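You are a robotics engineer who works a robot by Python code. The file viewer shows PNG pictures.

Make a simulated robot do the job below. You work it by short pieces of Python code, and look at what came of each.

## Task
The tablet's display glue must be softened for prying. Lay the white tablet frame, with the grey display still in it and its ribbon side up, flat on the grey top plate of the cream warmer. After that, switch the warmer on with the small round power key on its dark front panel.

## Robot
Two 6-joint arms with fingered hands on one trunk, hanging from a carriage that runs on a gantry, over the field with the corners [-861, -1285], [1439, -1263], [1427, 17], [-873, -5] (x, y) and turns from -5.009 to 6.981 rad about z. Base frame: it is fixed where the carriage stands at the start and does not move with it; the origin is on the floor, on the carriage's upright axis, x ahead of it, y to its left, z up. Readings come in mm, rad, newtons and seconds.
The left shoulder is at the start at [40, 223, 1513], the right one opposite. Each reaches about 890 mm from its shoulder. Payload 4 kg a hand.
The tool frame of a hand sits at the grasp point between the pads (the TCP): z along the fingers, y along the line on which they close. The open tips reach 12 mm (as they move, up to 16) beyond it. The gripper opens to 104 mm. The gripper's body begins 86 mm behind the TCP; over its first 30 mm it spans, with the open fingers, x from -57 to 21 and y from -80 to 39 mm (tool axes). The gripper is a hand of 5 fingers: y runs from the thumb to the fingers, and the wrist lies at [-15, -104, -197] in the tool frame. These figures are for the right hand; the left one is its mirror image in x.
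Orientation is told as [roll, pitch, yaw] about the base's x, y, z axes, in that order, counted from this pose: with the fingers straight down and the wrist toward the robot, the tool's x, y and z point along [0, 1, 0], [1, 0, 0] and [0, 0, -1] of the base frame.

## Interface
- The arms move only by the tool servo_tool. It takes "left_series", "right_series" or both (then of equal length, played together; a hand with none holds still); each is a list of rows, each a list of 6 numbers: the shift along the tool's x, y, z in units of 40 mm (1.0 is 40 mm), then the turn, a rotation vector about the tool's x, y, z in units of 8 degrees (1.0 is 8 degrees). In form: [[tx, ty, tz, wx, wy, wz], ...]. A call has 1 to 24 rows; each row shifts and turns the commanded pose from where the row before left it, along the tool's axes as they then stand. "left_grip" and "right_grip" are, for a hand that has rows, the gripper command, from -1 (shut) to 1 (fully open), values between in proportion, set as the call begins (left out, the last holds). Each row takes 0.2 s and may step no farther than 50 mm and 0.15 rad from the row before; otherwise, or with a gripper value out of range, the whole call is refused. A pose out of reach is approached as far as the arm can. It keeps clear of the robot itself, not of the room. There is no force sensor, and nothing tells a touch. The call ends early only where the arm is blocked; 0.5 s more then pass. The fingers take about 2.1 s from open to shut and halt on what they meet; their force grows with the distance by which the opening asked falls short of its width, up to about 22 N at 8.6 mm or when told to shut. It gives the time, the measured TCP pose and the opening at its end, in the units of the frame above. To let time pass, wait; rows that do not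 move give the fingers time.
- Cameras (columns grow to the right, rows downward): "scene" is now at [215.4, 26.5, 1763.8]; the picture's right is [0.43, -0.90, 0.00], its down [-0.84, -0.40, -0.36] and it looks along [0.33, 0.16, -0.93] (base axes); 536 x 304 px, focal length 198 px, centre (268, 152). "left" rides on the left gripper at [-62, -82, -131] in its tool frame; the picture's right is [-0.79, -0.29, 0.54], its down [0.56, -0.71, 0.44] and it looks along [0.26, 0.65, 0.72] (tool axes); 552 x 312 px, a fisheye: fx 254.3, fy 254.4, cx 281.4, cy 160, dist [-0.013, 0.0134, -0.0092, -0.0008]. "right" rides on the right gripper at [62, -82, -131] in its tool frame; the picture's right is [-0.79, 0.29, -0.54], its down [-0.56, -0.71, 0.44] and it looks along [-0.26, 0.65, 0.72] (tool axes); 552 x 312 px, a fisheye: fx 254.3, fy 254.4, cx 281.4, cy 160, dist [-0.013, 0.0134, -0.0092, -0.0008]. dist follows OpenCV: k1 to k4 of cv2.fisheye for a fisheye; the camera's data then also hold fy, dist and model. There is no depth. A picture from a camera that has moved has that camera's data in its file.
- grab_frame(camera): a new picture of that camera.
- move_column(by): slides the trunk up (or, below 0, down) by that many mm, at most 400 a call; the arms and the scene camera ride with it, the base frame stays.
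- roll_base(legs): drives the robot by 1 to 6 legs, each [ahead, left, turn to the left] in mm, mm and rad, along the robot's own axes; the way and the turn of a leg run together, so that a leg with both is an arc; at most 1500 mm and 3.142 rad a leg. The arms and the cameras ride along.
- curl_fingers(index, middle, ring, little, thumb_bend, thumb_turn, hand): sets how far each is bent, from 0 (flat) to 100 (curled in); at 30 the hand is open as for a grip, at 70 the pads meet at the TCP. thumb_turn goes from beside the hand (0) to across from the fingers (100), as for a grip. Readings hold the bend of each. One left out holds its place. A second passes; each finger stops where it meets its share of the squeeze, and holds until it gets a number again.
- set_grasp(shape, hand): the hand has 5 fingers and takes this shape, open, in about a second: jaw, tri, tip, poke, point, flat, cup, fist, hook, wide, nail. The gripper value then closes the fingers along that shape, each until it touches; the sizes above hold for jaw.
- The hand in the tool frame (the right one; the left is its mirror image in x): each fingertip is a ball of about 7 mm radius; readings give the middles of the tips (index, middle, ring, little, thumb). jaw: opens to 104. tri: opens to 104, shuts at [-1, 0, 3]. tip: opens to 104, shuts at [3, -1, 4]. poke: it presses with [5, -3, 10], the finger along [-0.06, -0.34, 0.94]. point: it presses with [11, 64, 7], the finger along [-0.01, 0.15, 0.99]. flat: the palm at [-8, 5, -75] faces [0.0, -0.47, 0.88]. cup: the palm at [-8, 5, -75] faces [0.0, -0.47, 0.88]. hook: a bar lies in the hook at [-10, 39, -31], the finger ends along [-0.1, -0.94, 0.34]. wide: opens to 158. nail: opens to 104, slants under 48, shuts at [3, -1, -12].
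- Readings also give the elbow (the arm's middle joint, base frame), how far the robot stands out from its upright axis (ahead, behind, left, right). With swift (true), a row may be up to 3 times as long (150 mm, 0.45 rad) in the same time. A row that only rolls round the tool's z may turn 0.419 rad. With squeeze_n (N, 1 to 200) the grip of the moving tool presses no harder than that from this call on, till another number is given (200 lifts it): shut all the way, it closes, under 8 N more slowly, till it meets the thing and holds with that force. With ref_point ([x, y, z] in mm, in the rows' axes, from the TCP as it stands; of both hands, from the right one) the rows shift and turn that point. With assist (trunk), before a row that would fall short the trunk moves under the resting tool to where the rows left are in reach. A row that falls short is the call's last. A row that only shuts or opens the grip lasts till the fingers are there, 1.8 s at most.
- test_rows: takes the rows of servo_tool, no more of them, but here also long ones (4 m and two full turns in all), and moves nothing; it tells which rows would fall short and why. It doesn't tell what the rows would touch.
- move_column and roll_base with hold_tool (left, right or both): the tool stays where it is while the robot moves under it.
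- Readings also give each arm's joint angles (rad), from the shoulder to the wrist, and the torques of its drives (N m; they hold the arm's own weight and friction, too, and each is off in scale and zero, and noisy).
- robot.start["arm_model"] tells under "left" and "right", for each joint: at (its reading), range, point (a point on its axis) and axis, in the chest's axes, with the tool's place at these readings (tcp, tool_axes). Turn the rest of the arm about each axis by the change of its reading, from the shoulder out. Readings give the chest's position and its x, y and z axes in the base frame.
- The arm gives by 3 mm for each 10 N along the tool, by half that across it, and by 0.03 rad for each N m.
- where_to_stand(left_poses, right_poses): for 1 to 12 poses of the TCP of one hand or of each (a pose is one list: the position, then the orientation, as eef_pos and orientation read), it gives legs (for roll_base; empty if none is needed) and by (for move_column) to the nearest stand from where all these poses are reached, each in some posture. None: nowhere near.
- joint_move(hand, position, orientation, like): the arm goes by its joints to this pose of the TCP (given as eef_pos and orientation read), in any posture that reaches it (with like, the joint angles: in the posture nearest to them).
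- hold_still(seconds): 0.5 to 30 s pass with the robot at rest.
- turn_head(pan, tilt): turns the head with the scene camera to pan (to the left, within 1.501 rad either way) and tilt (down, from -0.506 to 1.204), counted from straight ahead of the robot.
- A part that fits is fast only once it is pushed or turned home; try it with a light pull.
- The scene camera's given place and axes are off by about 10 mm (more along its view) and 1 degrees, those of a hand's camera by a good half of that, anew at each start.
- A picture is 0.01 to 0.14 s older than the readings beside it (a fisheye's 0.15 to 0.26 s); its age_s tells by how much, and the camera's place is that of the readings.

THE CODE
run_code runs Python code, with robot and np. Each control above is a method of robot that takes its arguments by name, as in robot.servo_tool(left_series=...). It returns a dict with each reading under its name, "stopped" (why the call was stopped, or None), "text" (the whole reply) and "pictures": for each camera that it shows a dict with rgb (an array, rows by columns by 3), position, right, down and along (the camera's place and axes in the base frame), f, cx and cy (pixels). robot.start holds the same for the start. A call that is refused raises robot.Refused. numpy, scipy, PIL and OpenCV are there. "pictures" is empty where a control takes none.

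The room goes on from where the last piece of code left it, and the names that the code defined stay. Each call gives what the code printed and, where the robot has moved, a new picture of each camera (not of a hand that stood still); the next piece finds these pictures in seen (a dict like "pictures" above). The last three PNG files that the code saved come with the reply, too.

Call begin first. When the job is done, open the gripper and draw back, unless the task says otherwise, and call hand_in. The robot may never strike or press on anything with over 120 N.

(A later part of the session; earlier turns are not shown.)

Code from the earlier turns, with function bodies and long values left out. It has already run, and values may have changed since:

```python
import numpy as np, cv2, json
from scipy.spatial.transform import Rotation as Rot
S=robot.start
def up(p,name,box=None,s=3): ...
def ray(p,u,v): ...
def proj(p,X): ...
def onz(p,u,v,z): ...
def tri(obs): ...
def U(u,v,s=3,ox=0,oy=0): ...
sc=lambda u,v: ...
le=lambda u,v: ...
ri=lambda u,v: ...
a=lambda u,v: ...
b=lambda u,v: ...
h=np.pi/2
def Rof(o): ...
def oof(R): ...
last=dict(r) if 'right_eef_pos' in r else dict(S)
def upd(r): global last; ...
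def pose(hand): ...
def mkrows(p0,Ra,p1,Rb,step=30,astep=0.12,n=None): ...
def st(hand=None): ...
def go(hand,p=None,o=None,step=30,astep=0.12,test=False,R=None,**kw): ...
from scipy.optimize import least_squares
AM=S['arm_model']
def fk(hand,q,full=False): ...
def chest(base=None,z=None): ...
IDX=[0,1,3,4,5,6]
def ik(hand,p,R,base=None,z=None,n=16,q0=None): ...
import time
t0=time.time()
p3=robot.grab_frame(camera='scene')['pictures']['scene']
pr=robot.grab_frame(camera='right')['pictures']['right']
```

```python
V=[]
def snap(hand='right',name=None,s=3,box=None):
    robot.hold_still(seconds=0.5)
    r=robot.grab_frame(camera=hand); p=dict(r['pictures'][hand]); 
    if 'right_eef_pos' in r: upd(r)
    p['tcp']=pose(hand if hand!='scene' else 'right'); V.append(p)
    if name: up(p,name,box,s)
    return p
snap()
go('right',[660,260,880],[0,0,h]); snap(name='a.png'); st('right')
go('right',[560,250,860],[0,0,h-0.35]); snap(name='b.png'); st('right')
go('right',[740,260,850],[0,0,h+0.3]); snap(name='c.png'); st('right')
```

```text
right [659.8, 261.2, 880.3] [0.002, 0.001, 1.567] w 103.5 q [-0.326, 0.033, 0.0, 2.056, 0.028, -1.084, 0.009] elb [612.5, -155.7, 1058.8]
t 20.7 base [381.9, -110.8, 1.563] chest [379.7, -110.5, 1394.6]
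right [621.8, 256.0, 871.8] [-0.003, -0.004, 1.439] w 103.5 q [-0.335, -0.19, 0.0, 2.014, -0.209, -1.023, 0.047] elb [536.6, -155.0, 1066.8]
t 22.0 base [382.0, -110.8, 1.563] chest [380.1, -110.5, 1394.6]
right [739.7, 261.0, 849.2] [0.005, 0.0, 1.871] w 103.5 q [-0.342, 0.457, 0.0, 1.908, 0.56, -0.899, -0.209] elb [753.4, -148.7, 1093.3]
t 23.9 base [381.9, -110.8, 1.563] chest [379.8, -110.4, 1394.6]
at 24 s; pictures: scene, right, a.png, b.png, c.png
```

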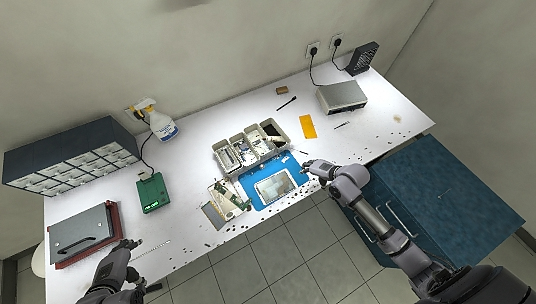

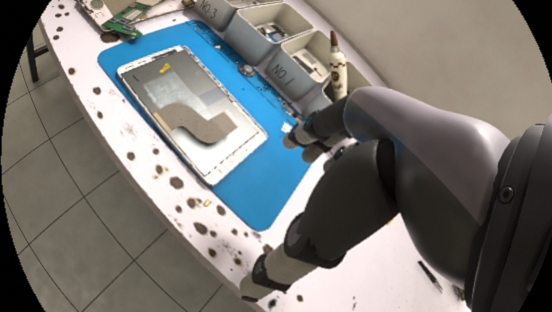

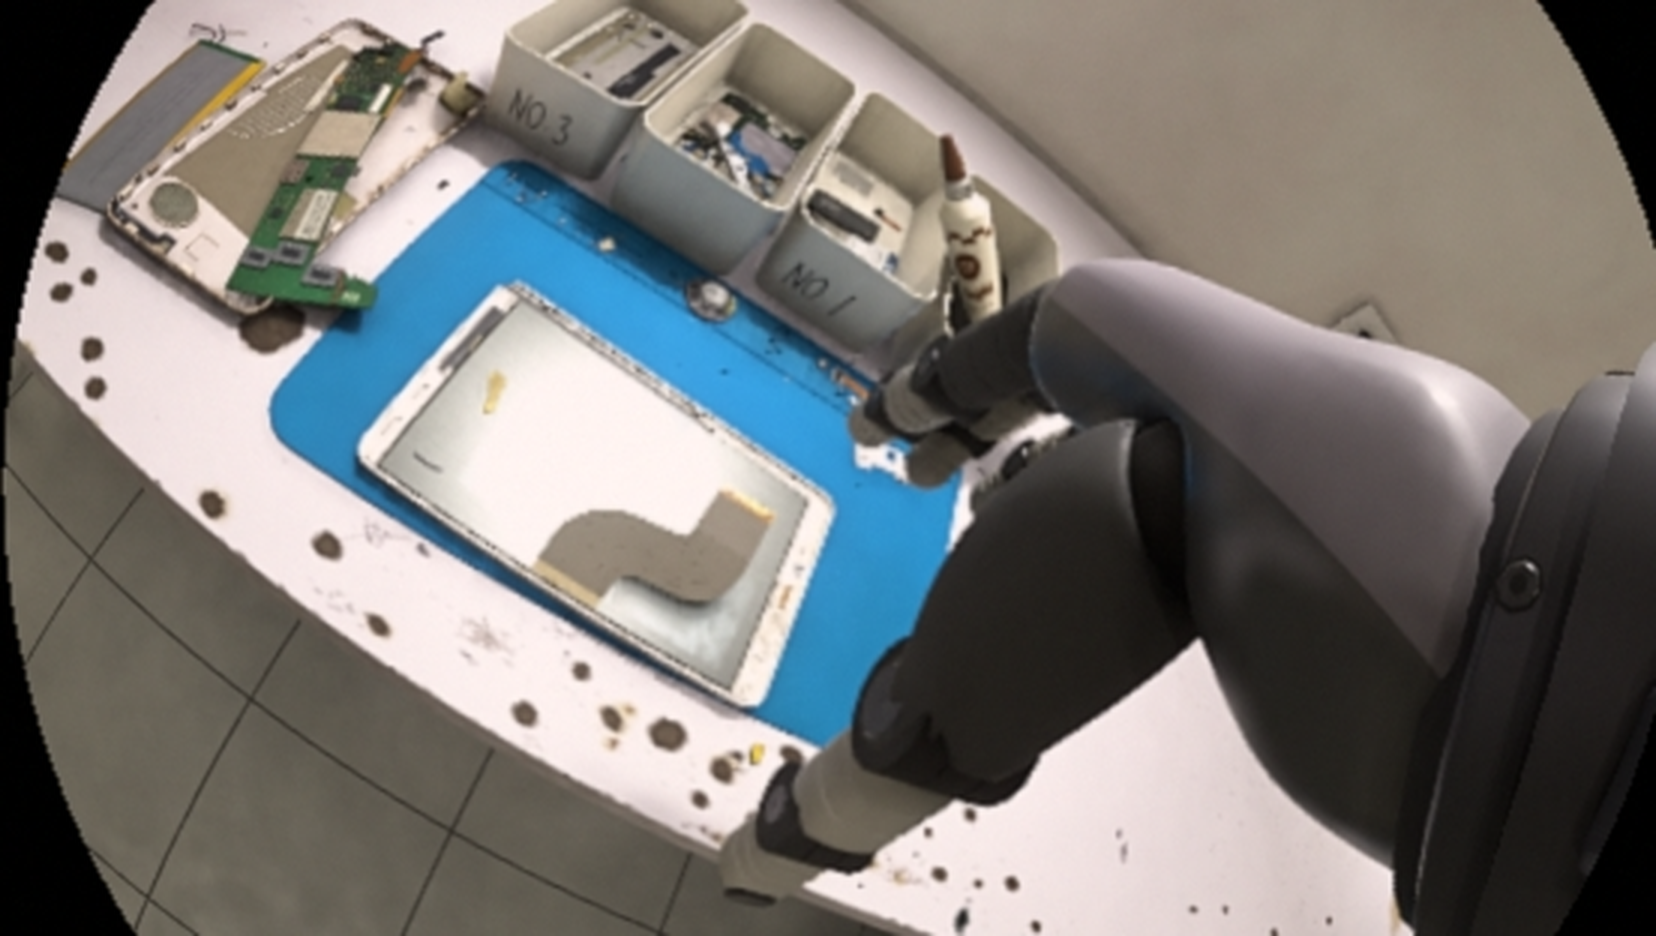

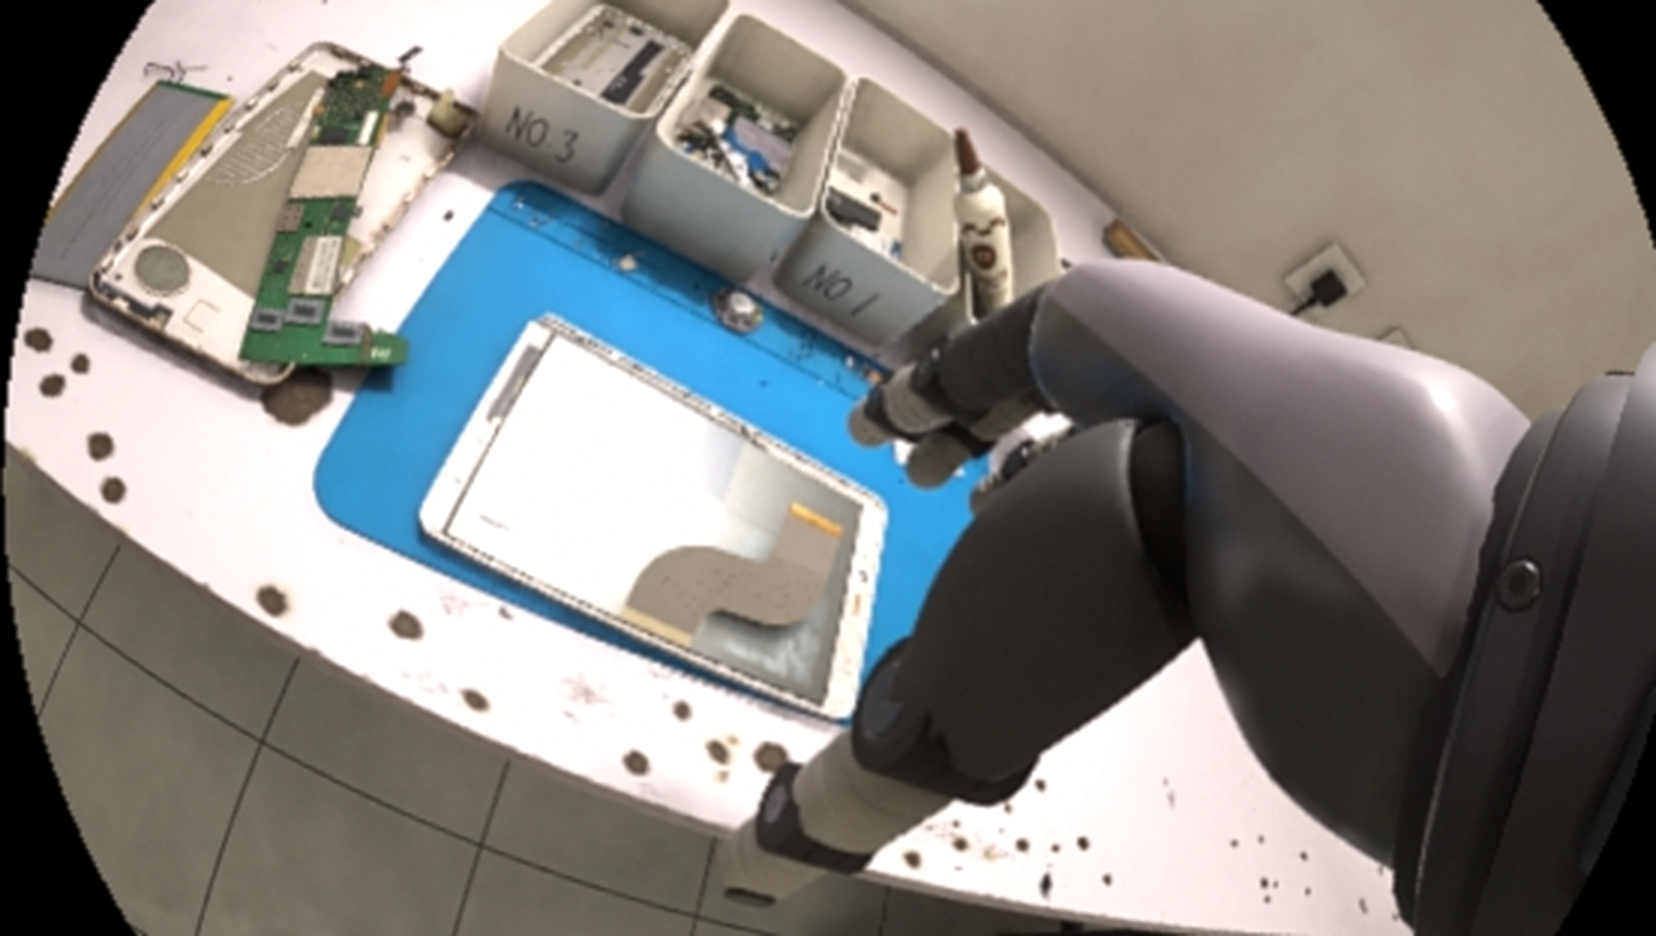

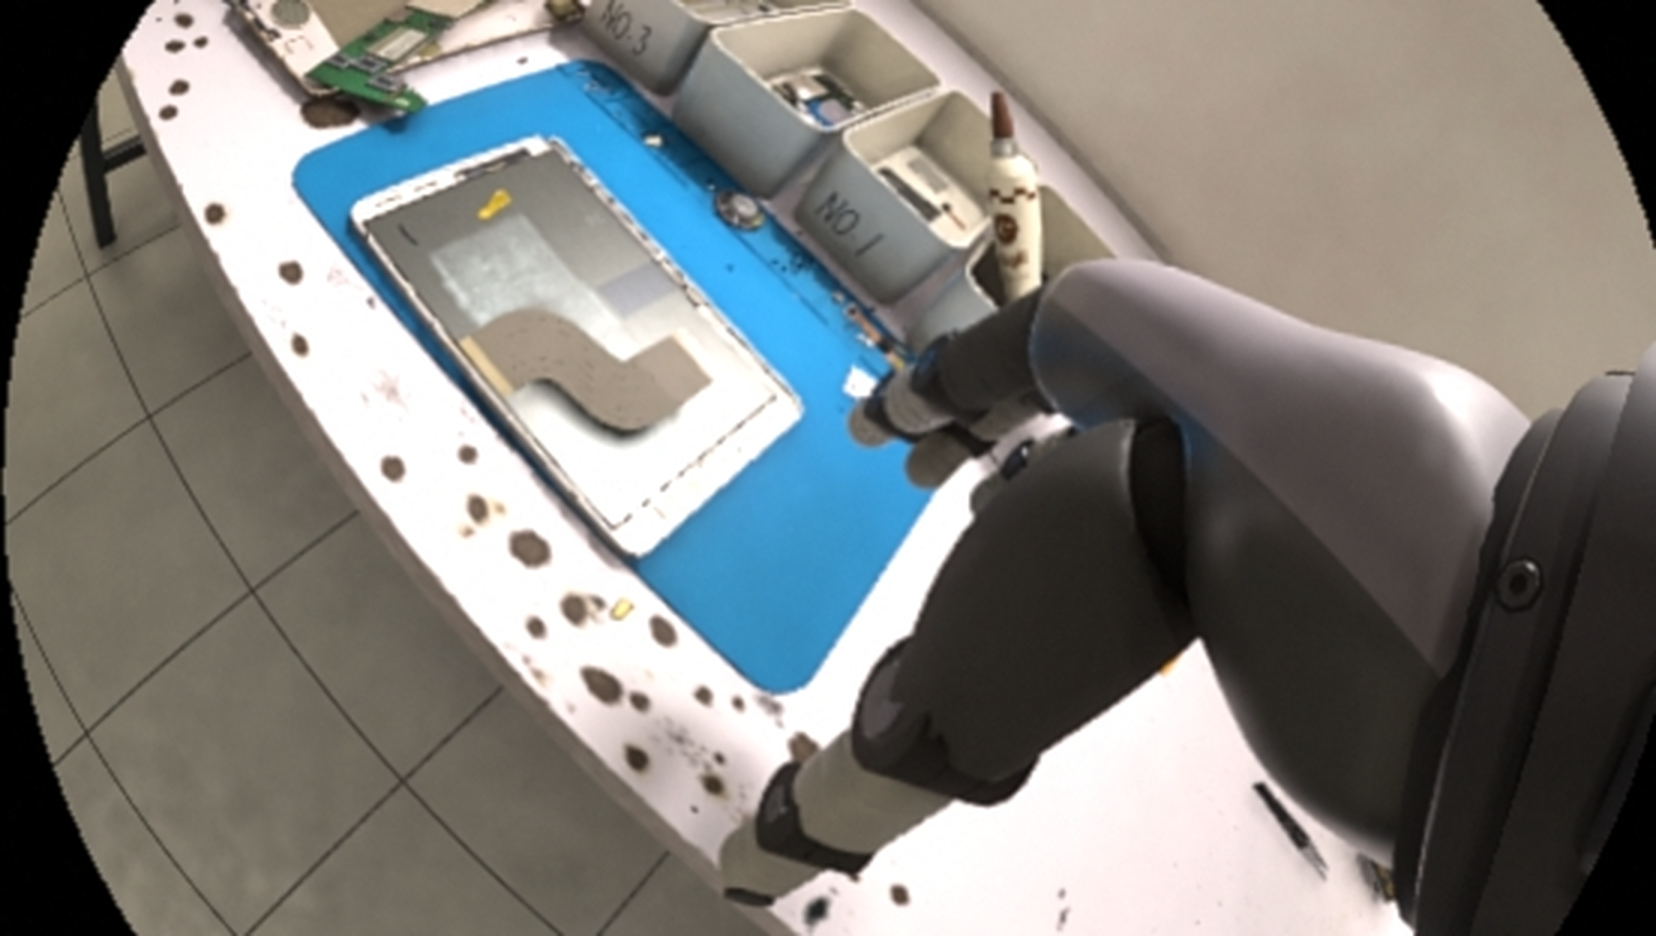

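```python
def refine(p,u,v,rad=5):
    g=p['rgb'].astype(float).mean(2)
    for _ in range(3):
        u0,v0=int(round(u)),int(round(v)); 
        w=g[max(v0-rad,0):v0+rad+1,max(u0-rad,0):u0+rad+1]
        yy,xx=np.mgrid[max(v0-rad,0):v0+rad+1,max(u0-rad,0):u0+rad+1]
        m=np.clip((np.percentile(w,80)-w)/(np.percentile(w,80)-w.min())-0.3,0,1)*(np.hypot(xx-u,yy-v)<=rad)
        u=(m*xx).sum()/m.sum(); v=(m*yy).sum()/m.sum()
    return u,v
F={'s1':{0:(174,749),1:(212,503),2:(272,600),3:(215,213)},
's2':{0:(286,787),1:(327,545),2:(405,625),3:(290,271)},
's3':{0:(343,861),1:(378,625),2:(475,699),3:(300,344)},
's4':{0:(537,891),1:(581,670),2:(682,709),3:(467,454)},
's5':{1:(525,713),2:(636,762),3:(392,467)},
's7':{0:(38,581),1:(92,348),2:(99,445),3:(179,88)},
's8':{0:(47,625),1:(95,386),2:(113,489),3:(168,112)},
's9':{0:(366,362),1:(443,184),2:(448,215),3:(522,60)},
's10':{1:(700,799),3:(537,627)},
'm1':{0:(668,559),1:(725,372),2:(763,383),3:(730,267)},
'dNL':{0:(322,707),1:(377,465),2:(443,535),3:(362,222)},
'dNR':{0:(682,900),1:(730,691),2:(824,708),3:(614,528)},
'dFR':{0:(755,687),1:(806,499),2:(858,503),3:(777,397)},
'dFL':{0:(451,503),1:(517,298),2:(552,334),3:(553,150)}}
OB={k:{i:(refine(V[i],*U(*uv),rad=6 if k in('s1','s2') else 5) if k[0] in 'sm' else U(*uv)) for i,uv in d.items()} for k,d in F.items()}
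def corr(p,c):
    q=dict(p); M=np.array([p['right'],p['down'],p['along']]).T
    M2=M@Rot.from_rotvec(c[:3]).as_matrix()
    q['right'],q['down'],q['along']=M2.T; q['position']=np.array(p['position'])+M@c[3:6]; return q
def ba(OB,verbose=True):
    keys=list(OB); X0=np.array([tri([(V[i],*uv) for i,uv in OB[k].items()])[0] for k in keys])
    vs=sorted({i for k in keys for i in OB[k]})
    def f(x):
        c=x[:6]; zt=x[6]; D=x[7:7+6*len(vs)].reshape(-1,6); X=x[7+6*len(vs):].reshape(-1,3)
        C={i:corr(V[i],c+D[j]) for j,i in enumerate(vs)}; res=[c[:3]/0.008,c[3:]/4,(D[:,:3]/0.002).ravel(),(D[:,3:]/0.5).ravel()]
        for k,Xk in zip(keys,X):
            for i,uv in OB[k].items(): res.append((proj(C[i],Xk)[0]-uv)/(0.3 if k[0] in 's' else 0.6))
            if k[0]=='s': res.append([(Xk[2]-zt)/0.2])
        return np.concatenate(res)
    s=least_squares(f,np.r_[np.zeros(6),750,np.zeros(6*len(vs)),X0.ravel()],x_scale='jac')
    sd=np.sqrt(np.diag(np.linalg.inv(s.jac.T@s.jac)))
    X=s.x[7+6*len(vs):].reshape(-1,3)
    if verbose:
        print('cost',s.cost,len(s.fun),'cam',s.x[:6],'sd',sd[:6],'zt',s.x[6],sd[6])
        for k,x in zip(keys,X): print(k,x)
    return s.x[:6],s.x[6],dict(zip(keys,X)),dict(zip(vs,s.x[7:7+6*len(vs)].reshape(-1,6)))
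CC,ZT,PTS,DV=ba(OB)
```

```text
cost 6.974790631929313 145 cam [ 0.     0.001 -0.001 -2.256  1.874 -2.77 ] sd [0.004 0.004 0.004 3.141 2.998 3.516] zt 750.3859139050876 4.405154466512351
s1 [482.216 232.234 750.393]
s2 [526.83  247.422 750.382]
s3 [557.884 235.277 750.385]
s4 [626.81  262.442 750.369]
s5 [616.447 237.874 750.381]
s7 [392.883 243.257 750.389]
s8 [408.452 233.268 750.397]
s9 [449.389 414.223 750.388]
s10 [686.19  241.932 750.389]
m1 [615.195 418.285 752.746]
dNL [524.721 280.433 757.299]
dNR [678.725 283.393 757.276]
dFR [676.983 385.56  751.246]
dFL [521.89  380.677 755.789]
at 24 s; pictures: none, as the robot has not moved
```

```python
def go(hand,p=None,o=None,step=30,astep=0.12,test=False,R=None,**kw):
    p0,Ra=pose(hand)
    p1=p0 if p is None else np.array(p,float)
    Rb=R if R is not None else (Ra if o is None else Rof(o))
    rows=mkrows(p0,Ra,p1,Rb,step,astep)
    if test:
        rows=mkrows(p0,Ra,p1,Rb,n=min(24,len(rows)))
        t=robot.test_rows(**{hand+'_series':rows}); print(t['text']); return t
    for i in range(0,len(rows),24):
        r=upd(robot.servo_tool(**{hand+'_series':rows[i:i+24]},**kw))
        if r.get('stopped') or 'short' in r['text']: 
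            print('!!',[l for l in r['text'].split('\n') if 'short' in l or 'stop' in l]); break
    pe,Re=pose(hand); e=np.linalg.norm(pe-p1)
    if e>3: print('!! off by',pe-p1)
    return r
def grip(hand,g,n=1,**kw):
    return upd(robot.servo_tool(**{hand+'_series':[[0]*6]*n,hand+'_grip':g},**kw))
grip('right',-0.9)
go('right',[680,260,850],[0,-0.9,h]); st('right')
go('right',[660,260,800],[0,-0.9,h],test=True)
snap(name='a.png')
```

```text
!! ["right hand out of reach, approached as far as the arm can: row 7 (row 7: the arm can't take that pose from this posture; short by 6.0 mm and 0.122 rad)"]
!! off by [13.7 -0.7  0. ]
right [693.7, 259.3, 850.0] [-0.036, -0.675, 1.664] w 5.2 q [-0.565, 0.304, 0.0, 1.885, 1.312, 0.028, -1.072] elb [705.5, -222.8, 1102.8]
t 28.7 base [381.9, -110.8, 1.563] chest [379.4, -110.5, 1393.3]
right hand would fall short: row 1, 2, 3 (row 1: the arm can't take that pose from this posture; short by 19.0 mm and 0.07 rad; another posture of the arm reaches the last pose; with assist the robot looks for a place from which the rows are in reach)
right fingertips at the last pose, as now bent (base frame): [[654.0, 269.0, 806.0], [670.0, 269.0, 806.0], [687.0, 267.0, 808.0], [705.0, 257.0, 817.0], [660.0, 255.0, 791.0]]
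at 29 s; pictures: scene, right, a.png
```

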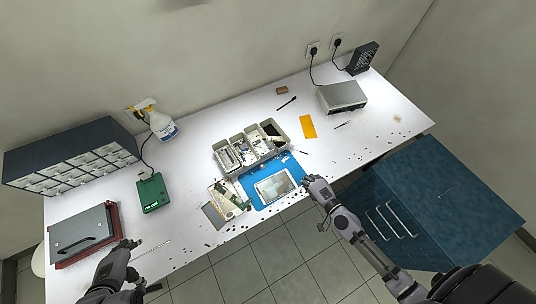

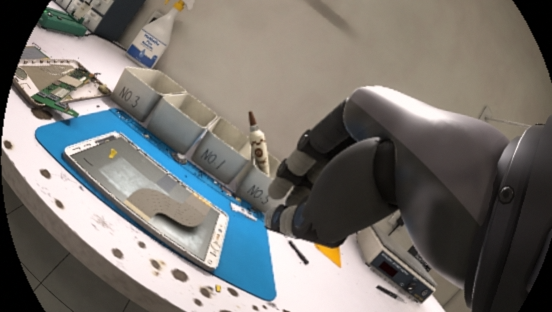

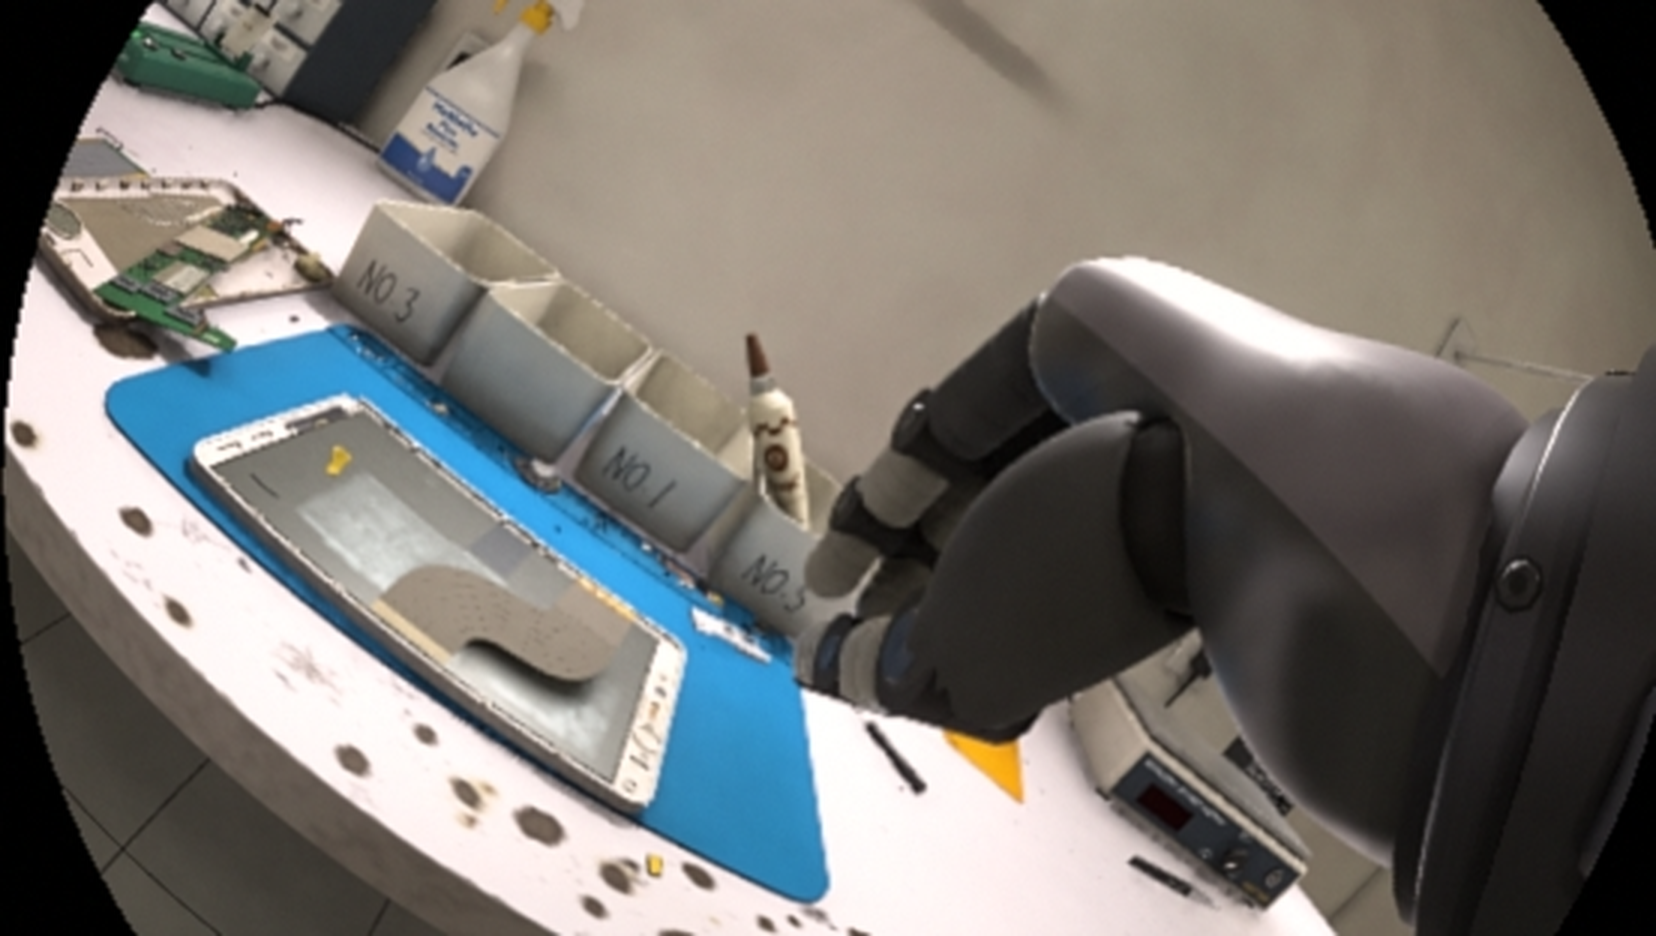

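```python
r=upd(robot.move_column(by=-60)); st('right')
p=snap(name='a.png'); up(p,'b.png',(40,110,290,312),6)
```

```text
right [693.5, 258.3, 789.9] [-0.034, -0.673, 1.665] w 5.2 q [-0.565, 0.309, 0.0, 1.885, 1.335, 0.026, -1.089] elb [707.5, -221.8, 1042.0]
t 30.5 base [381.9, -110.8, 1.563] chest [378.7, -110.3, 1334.9]
at 31 s; pictures: scene, right, left, a.png, b.png
```

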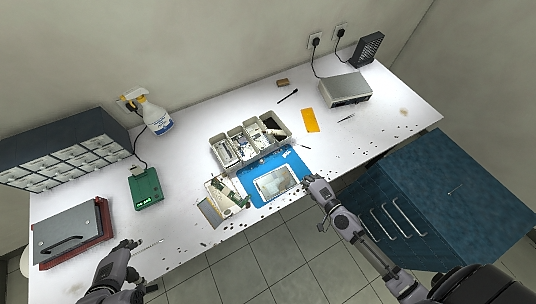

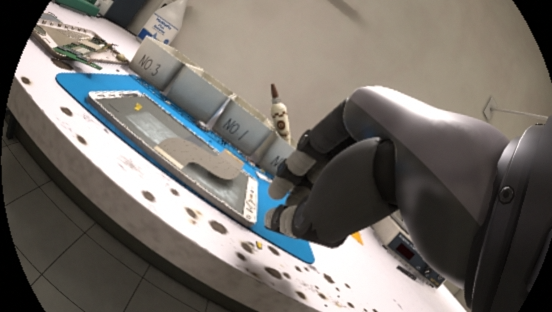

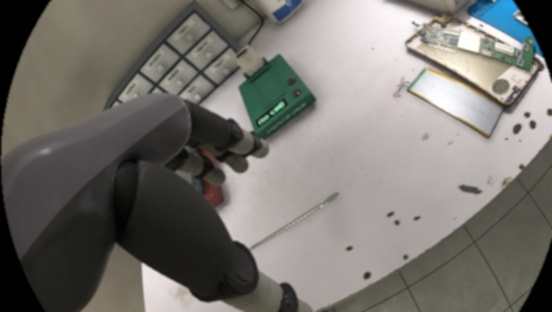

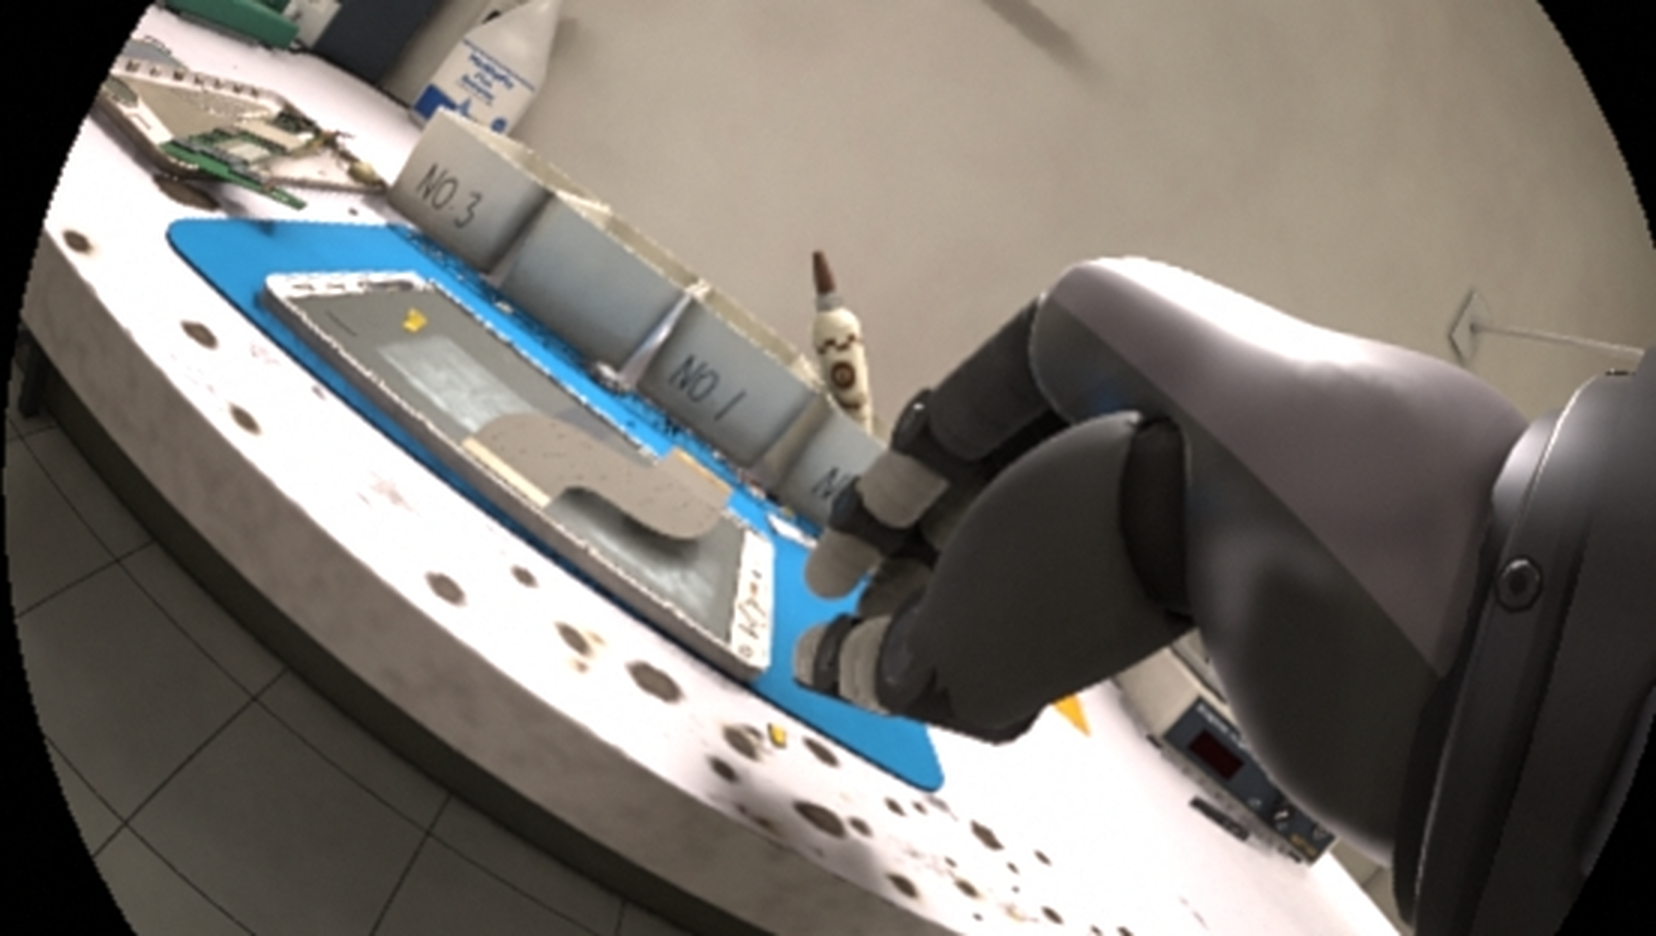

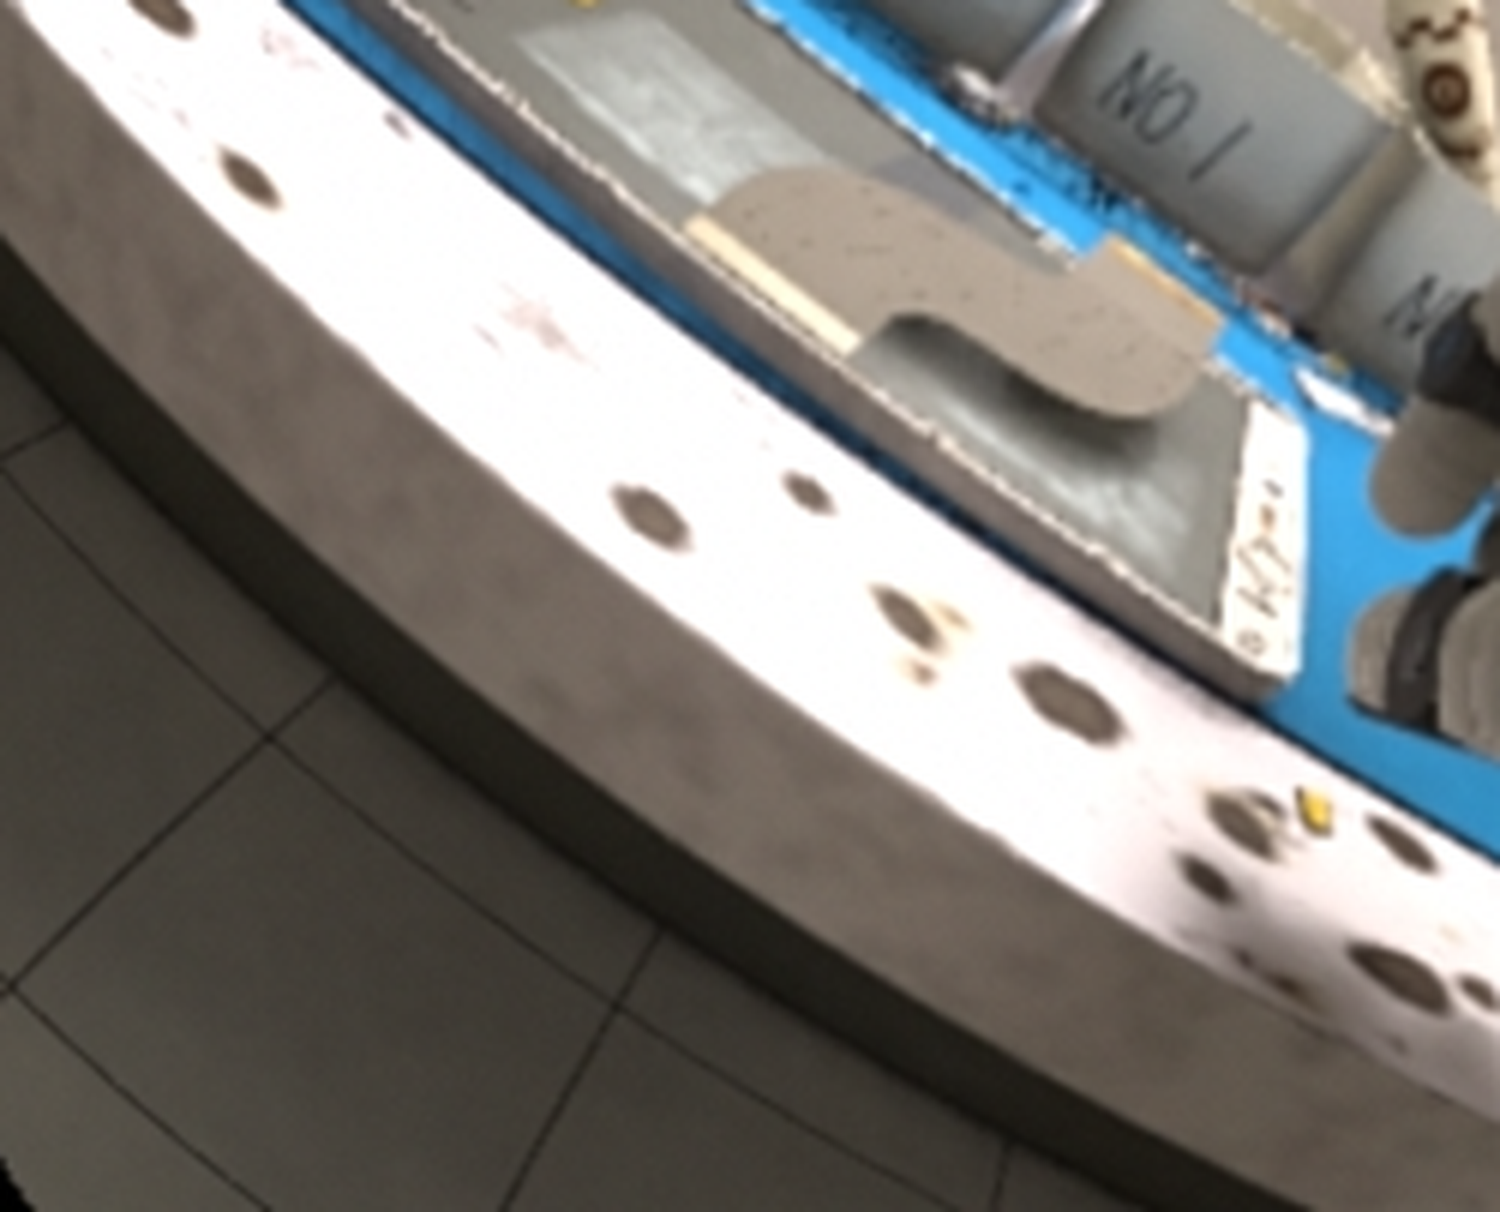

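```python
r=upd(robot.move_column(by=60))
go('right',[660,280,880],[0,0,h]); st('right')
r=upd(robot.set_grasp(shape='wide',hand='right')); print(last['right_gripper_width'],last['right_fingertips'],last['right_bend'])
snap(name='a.png')
for g in (0.7,0.55,0.4,0.3):
    grip('right',g); upd(robot.hold_still(seconds=0.5)); print(g,last['right_gripper_width'],last['right_fingertips'],last['right_bend'])
    if g==0.4: snap(name='b.png')
```

```text
!! ["right hand out of reach, approached as far as the arm can: row 1 (row 1: the arm can't take that pose from this posture; short by 8.0 mm and 0.105 rad)"]
!! off by [ 35.1 -19.7 -28.6]
right [695.1, 260.3, 851.4] [-0.036, -0.672, 1.665] w 5.2 q [-0.564, 0.283, 0.0, 1.881, 1.176, 0.017, -0.955] elb [695.0, -224.5, 1100.8]
t 32.9 base [381.9, -110.8, 1.563] chest [380.0, -109.8, 1393.4]
152.1 [[14.0, 83.1, -15.2], [-10.2, 82.4, -12.8], [-34.4, 83.2, -16.7], [-58.3, 72.7, -33.9], [0.1, -82.6, -13.6]] [13.0, 17.0, 13.0, 3.0, 0.0, 96.0]
0.7 135.0 [[13.2, 73.2, -6.5], [-9.9, 75.4, -6.0], [-33.6, 73.8, -9.2], [-58.9, 66.3, -27.6], [-0.1, -76.1, -6.6]] [21.0, 21.0, 20.0, 11.0, 0.0, 96.0]
0.55 123.3 [[12.1, 66.7, -3.0], [-9.3, 67.9, -2.0], [-32.7, 68.2, -5.2], [-57.4, 62.9, -23.6], [1.4, -68.1, -2.4]] [26.0, 25.0, 24.0, 19.0, 0.0, 97.0]
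0.4 108.3 [[10.2, 61.7, 2.2], [-9.8, 63.1, 1.8], [-31.1, 62.9, -1.9], [-55.1, 58.4, -21.3], [-0.2, -61.5, -0.3]] [28.0, 28.0, 28.0, 28.0, 36.0, 97.0]
0.3 97.2 [[11.1, 57.5, 2.7], [-9.8, 59.3, 2.7], [-31.0, 58.6, -0.2], [-54.4, 54.5, -17.9], [-0.5, -59.4, 2.3]] [30.0, 31.0, 30.0, 31.0, 34.0, 98.0]
at 41 s; pictures: scene, right, left, a.png, b.png
```

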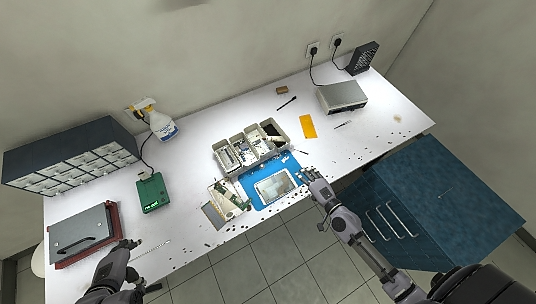

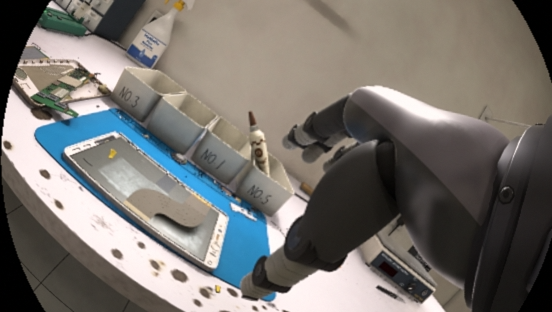

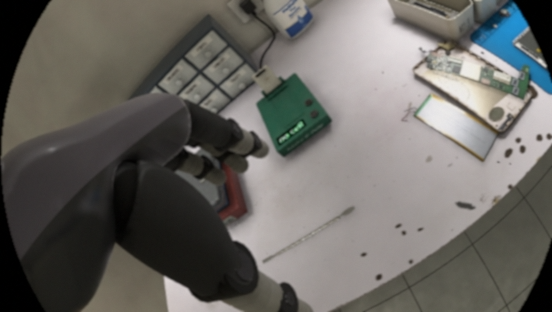

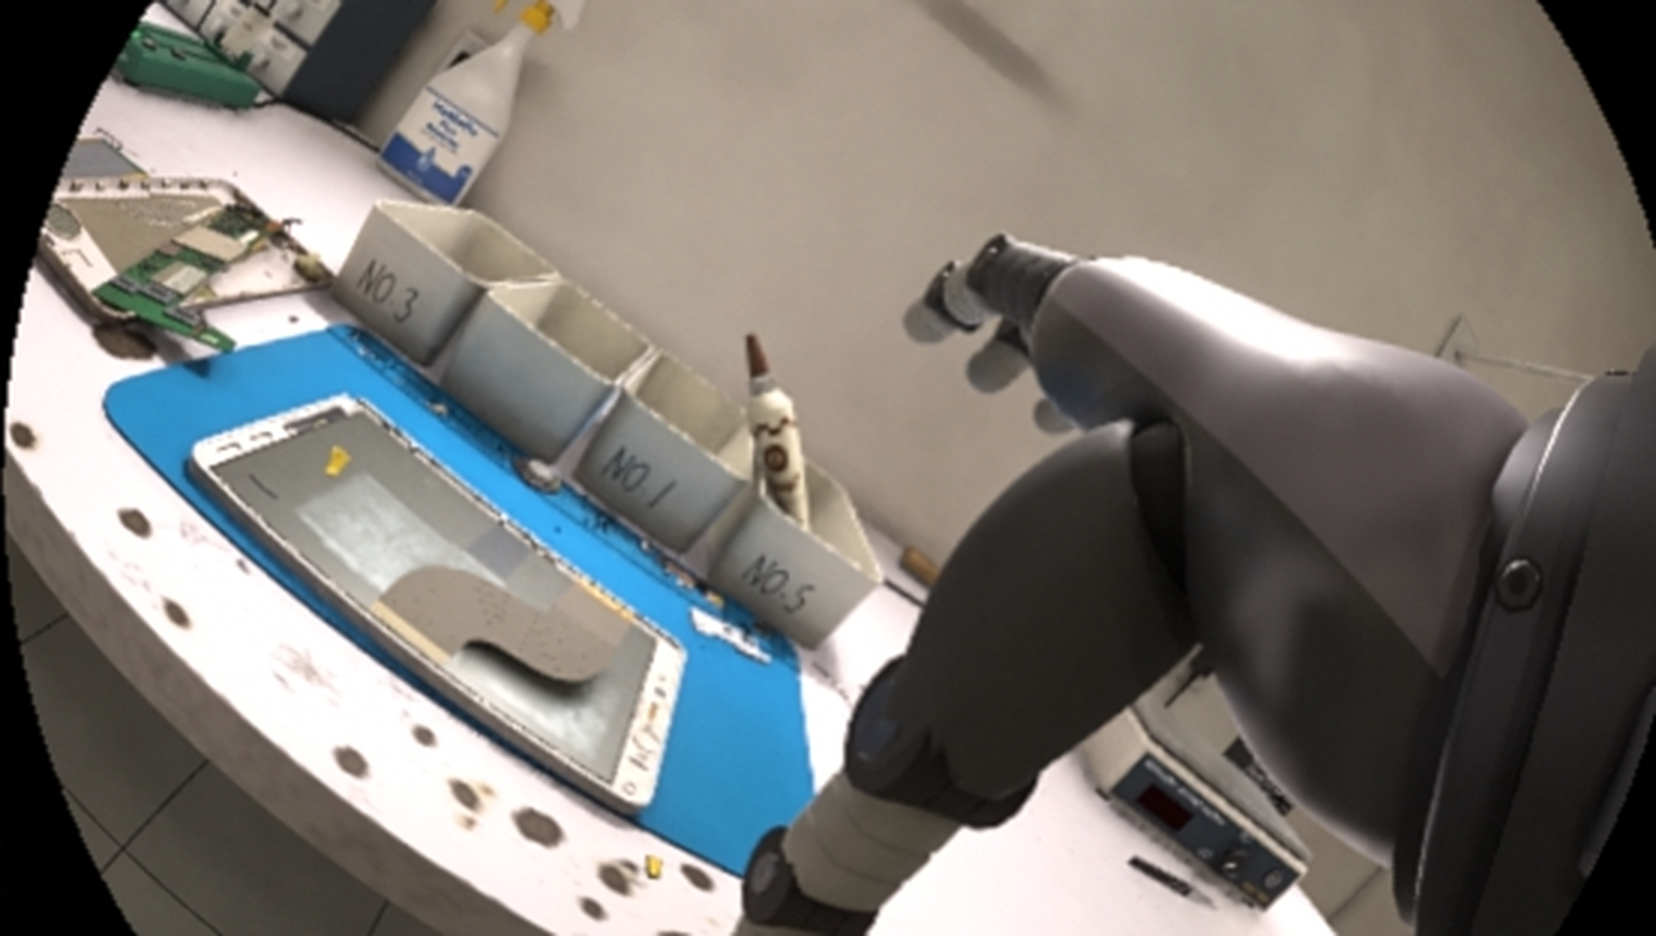

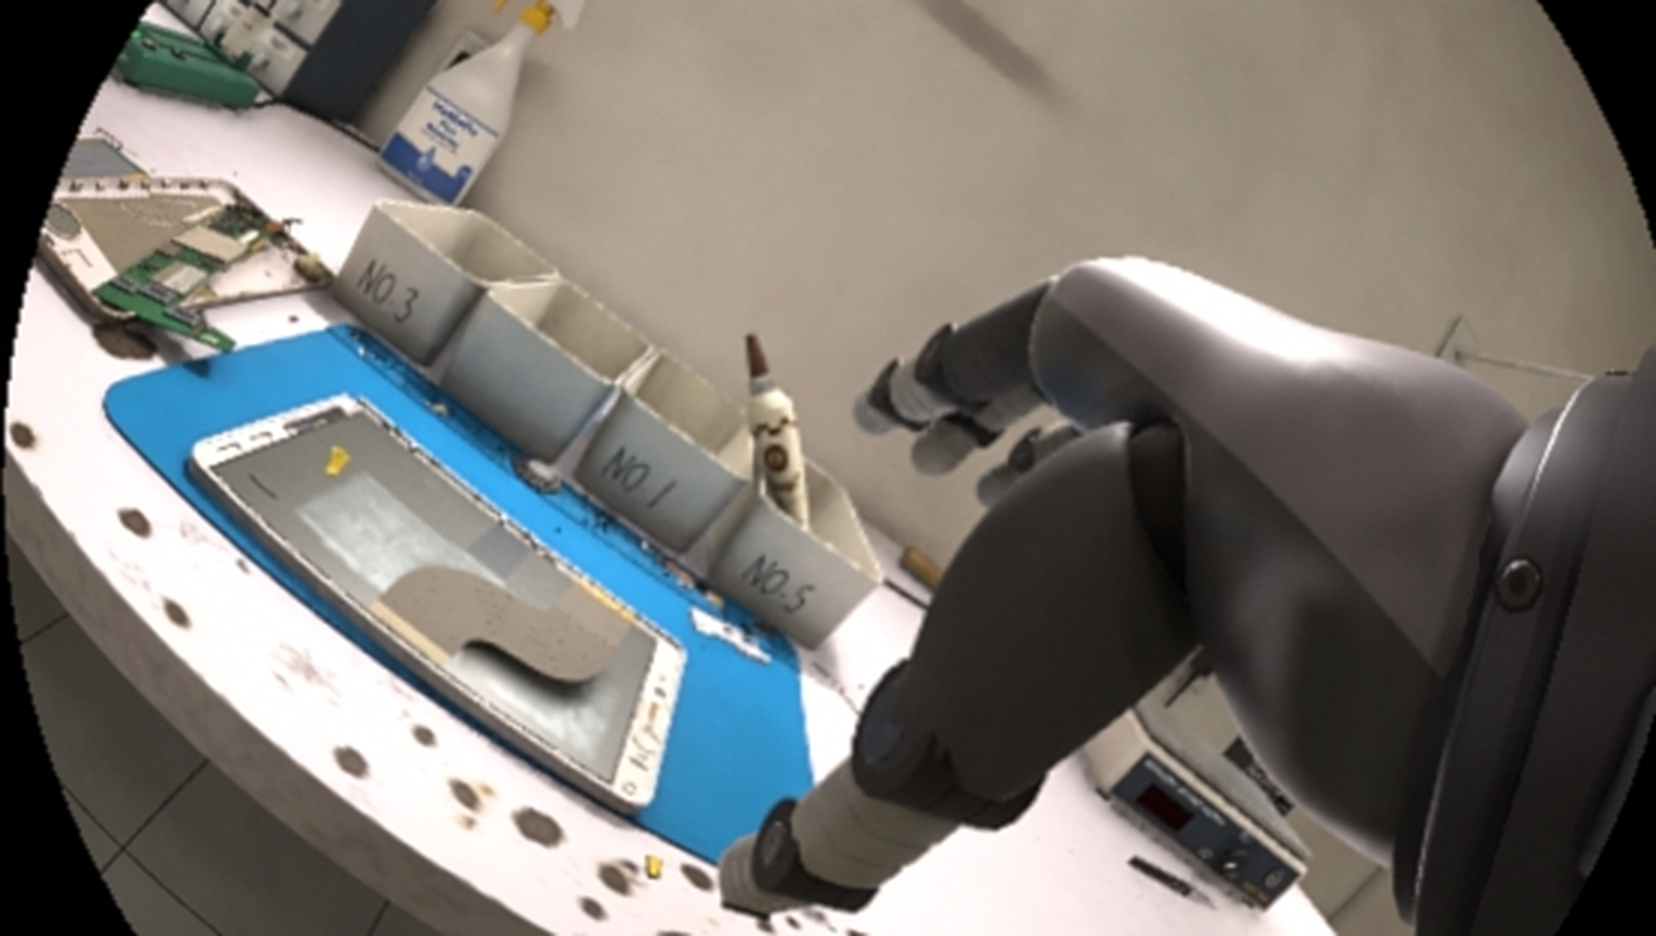

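```python
r=upd(robot.move_column(by=90))
r=upd(robot.joint_move(hand='right',position=[660,280,990],orientation=[0,0,h],like=[-0.3,0.033,0,2.056,0.028,-1.084,0.009])); st()
r=upd(robot.roll_base(legs=[[60,-560,0]])); st()
r=upd(robot.turn_head(pan=-0.2,tilt=1.05))
snap(name='a.png')
```

```text
left [84.6, 262.4, 1049.7] [0.001, 0.001, 1.563] w 103.8 q [-0.312, 0.176, 0.0, 2.292, 0.105, -1.326, 0.12] elb [96.1, -143.6, 1152.6]
right [660.5, 278.4, 990.4] [0.003, -0.003, 1.576] w 97.2 q [-0.265, 0.033, 0.0, 2.073, 0.031, -1.159, 0.005] elb [614.4, -133.4, 1143.7]
t 44.8 base [381.9, -110.8, 1.563] chest [379.5, -108.8, 1483.2]
left [649.3, 316.9, 1050.7] [0.001, 0.001, 1.563] w 103.8 q [-0.312, 0.176, 0.0, 2.292, 0.105, -1.326, 0.12] elb [660.5, -87.1, 1153.0]
right [1225.1, 335.3, 990.1] [0.001, -0.006, 1.573] w 97.2 q [-0.264, 0.033, 0.0, 2.072, 0.031, -1.161, 0.005] elb [1175.8, -76.3, 1140.9]
t 48.3 base [943.1, -54.1, 1.561] chest [944.4, -55.0, 1483.6]
at 50 s; pictures: scene, right, left, a.png
```

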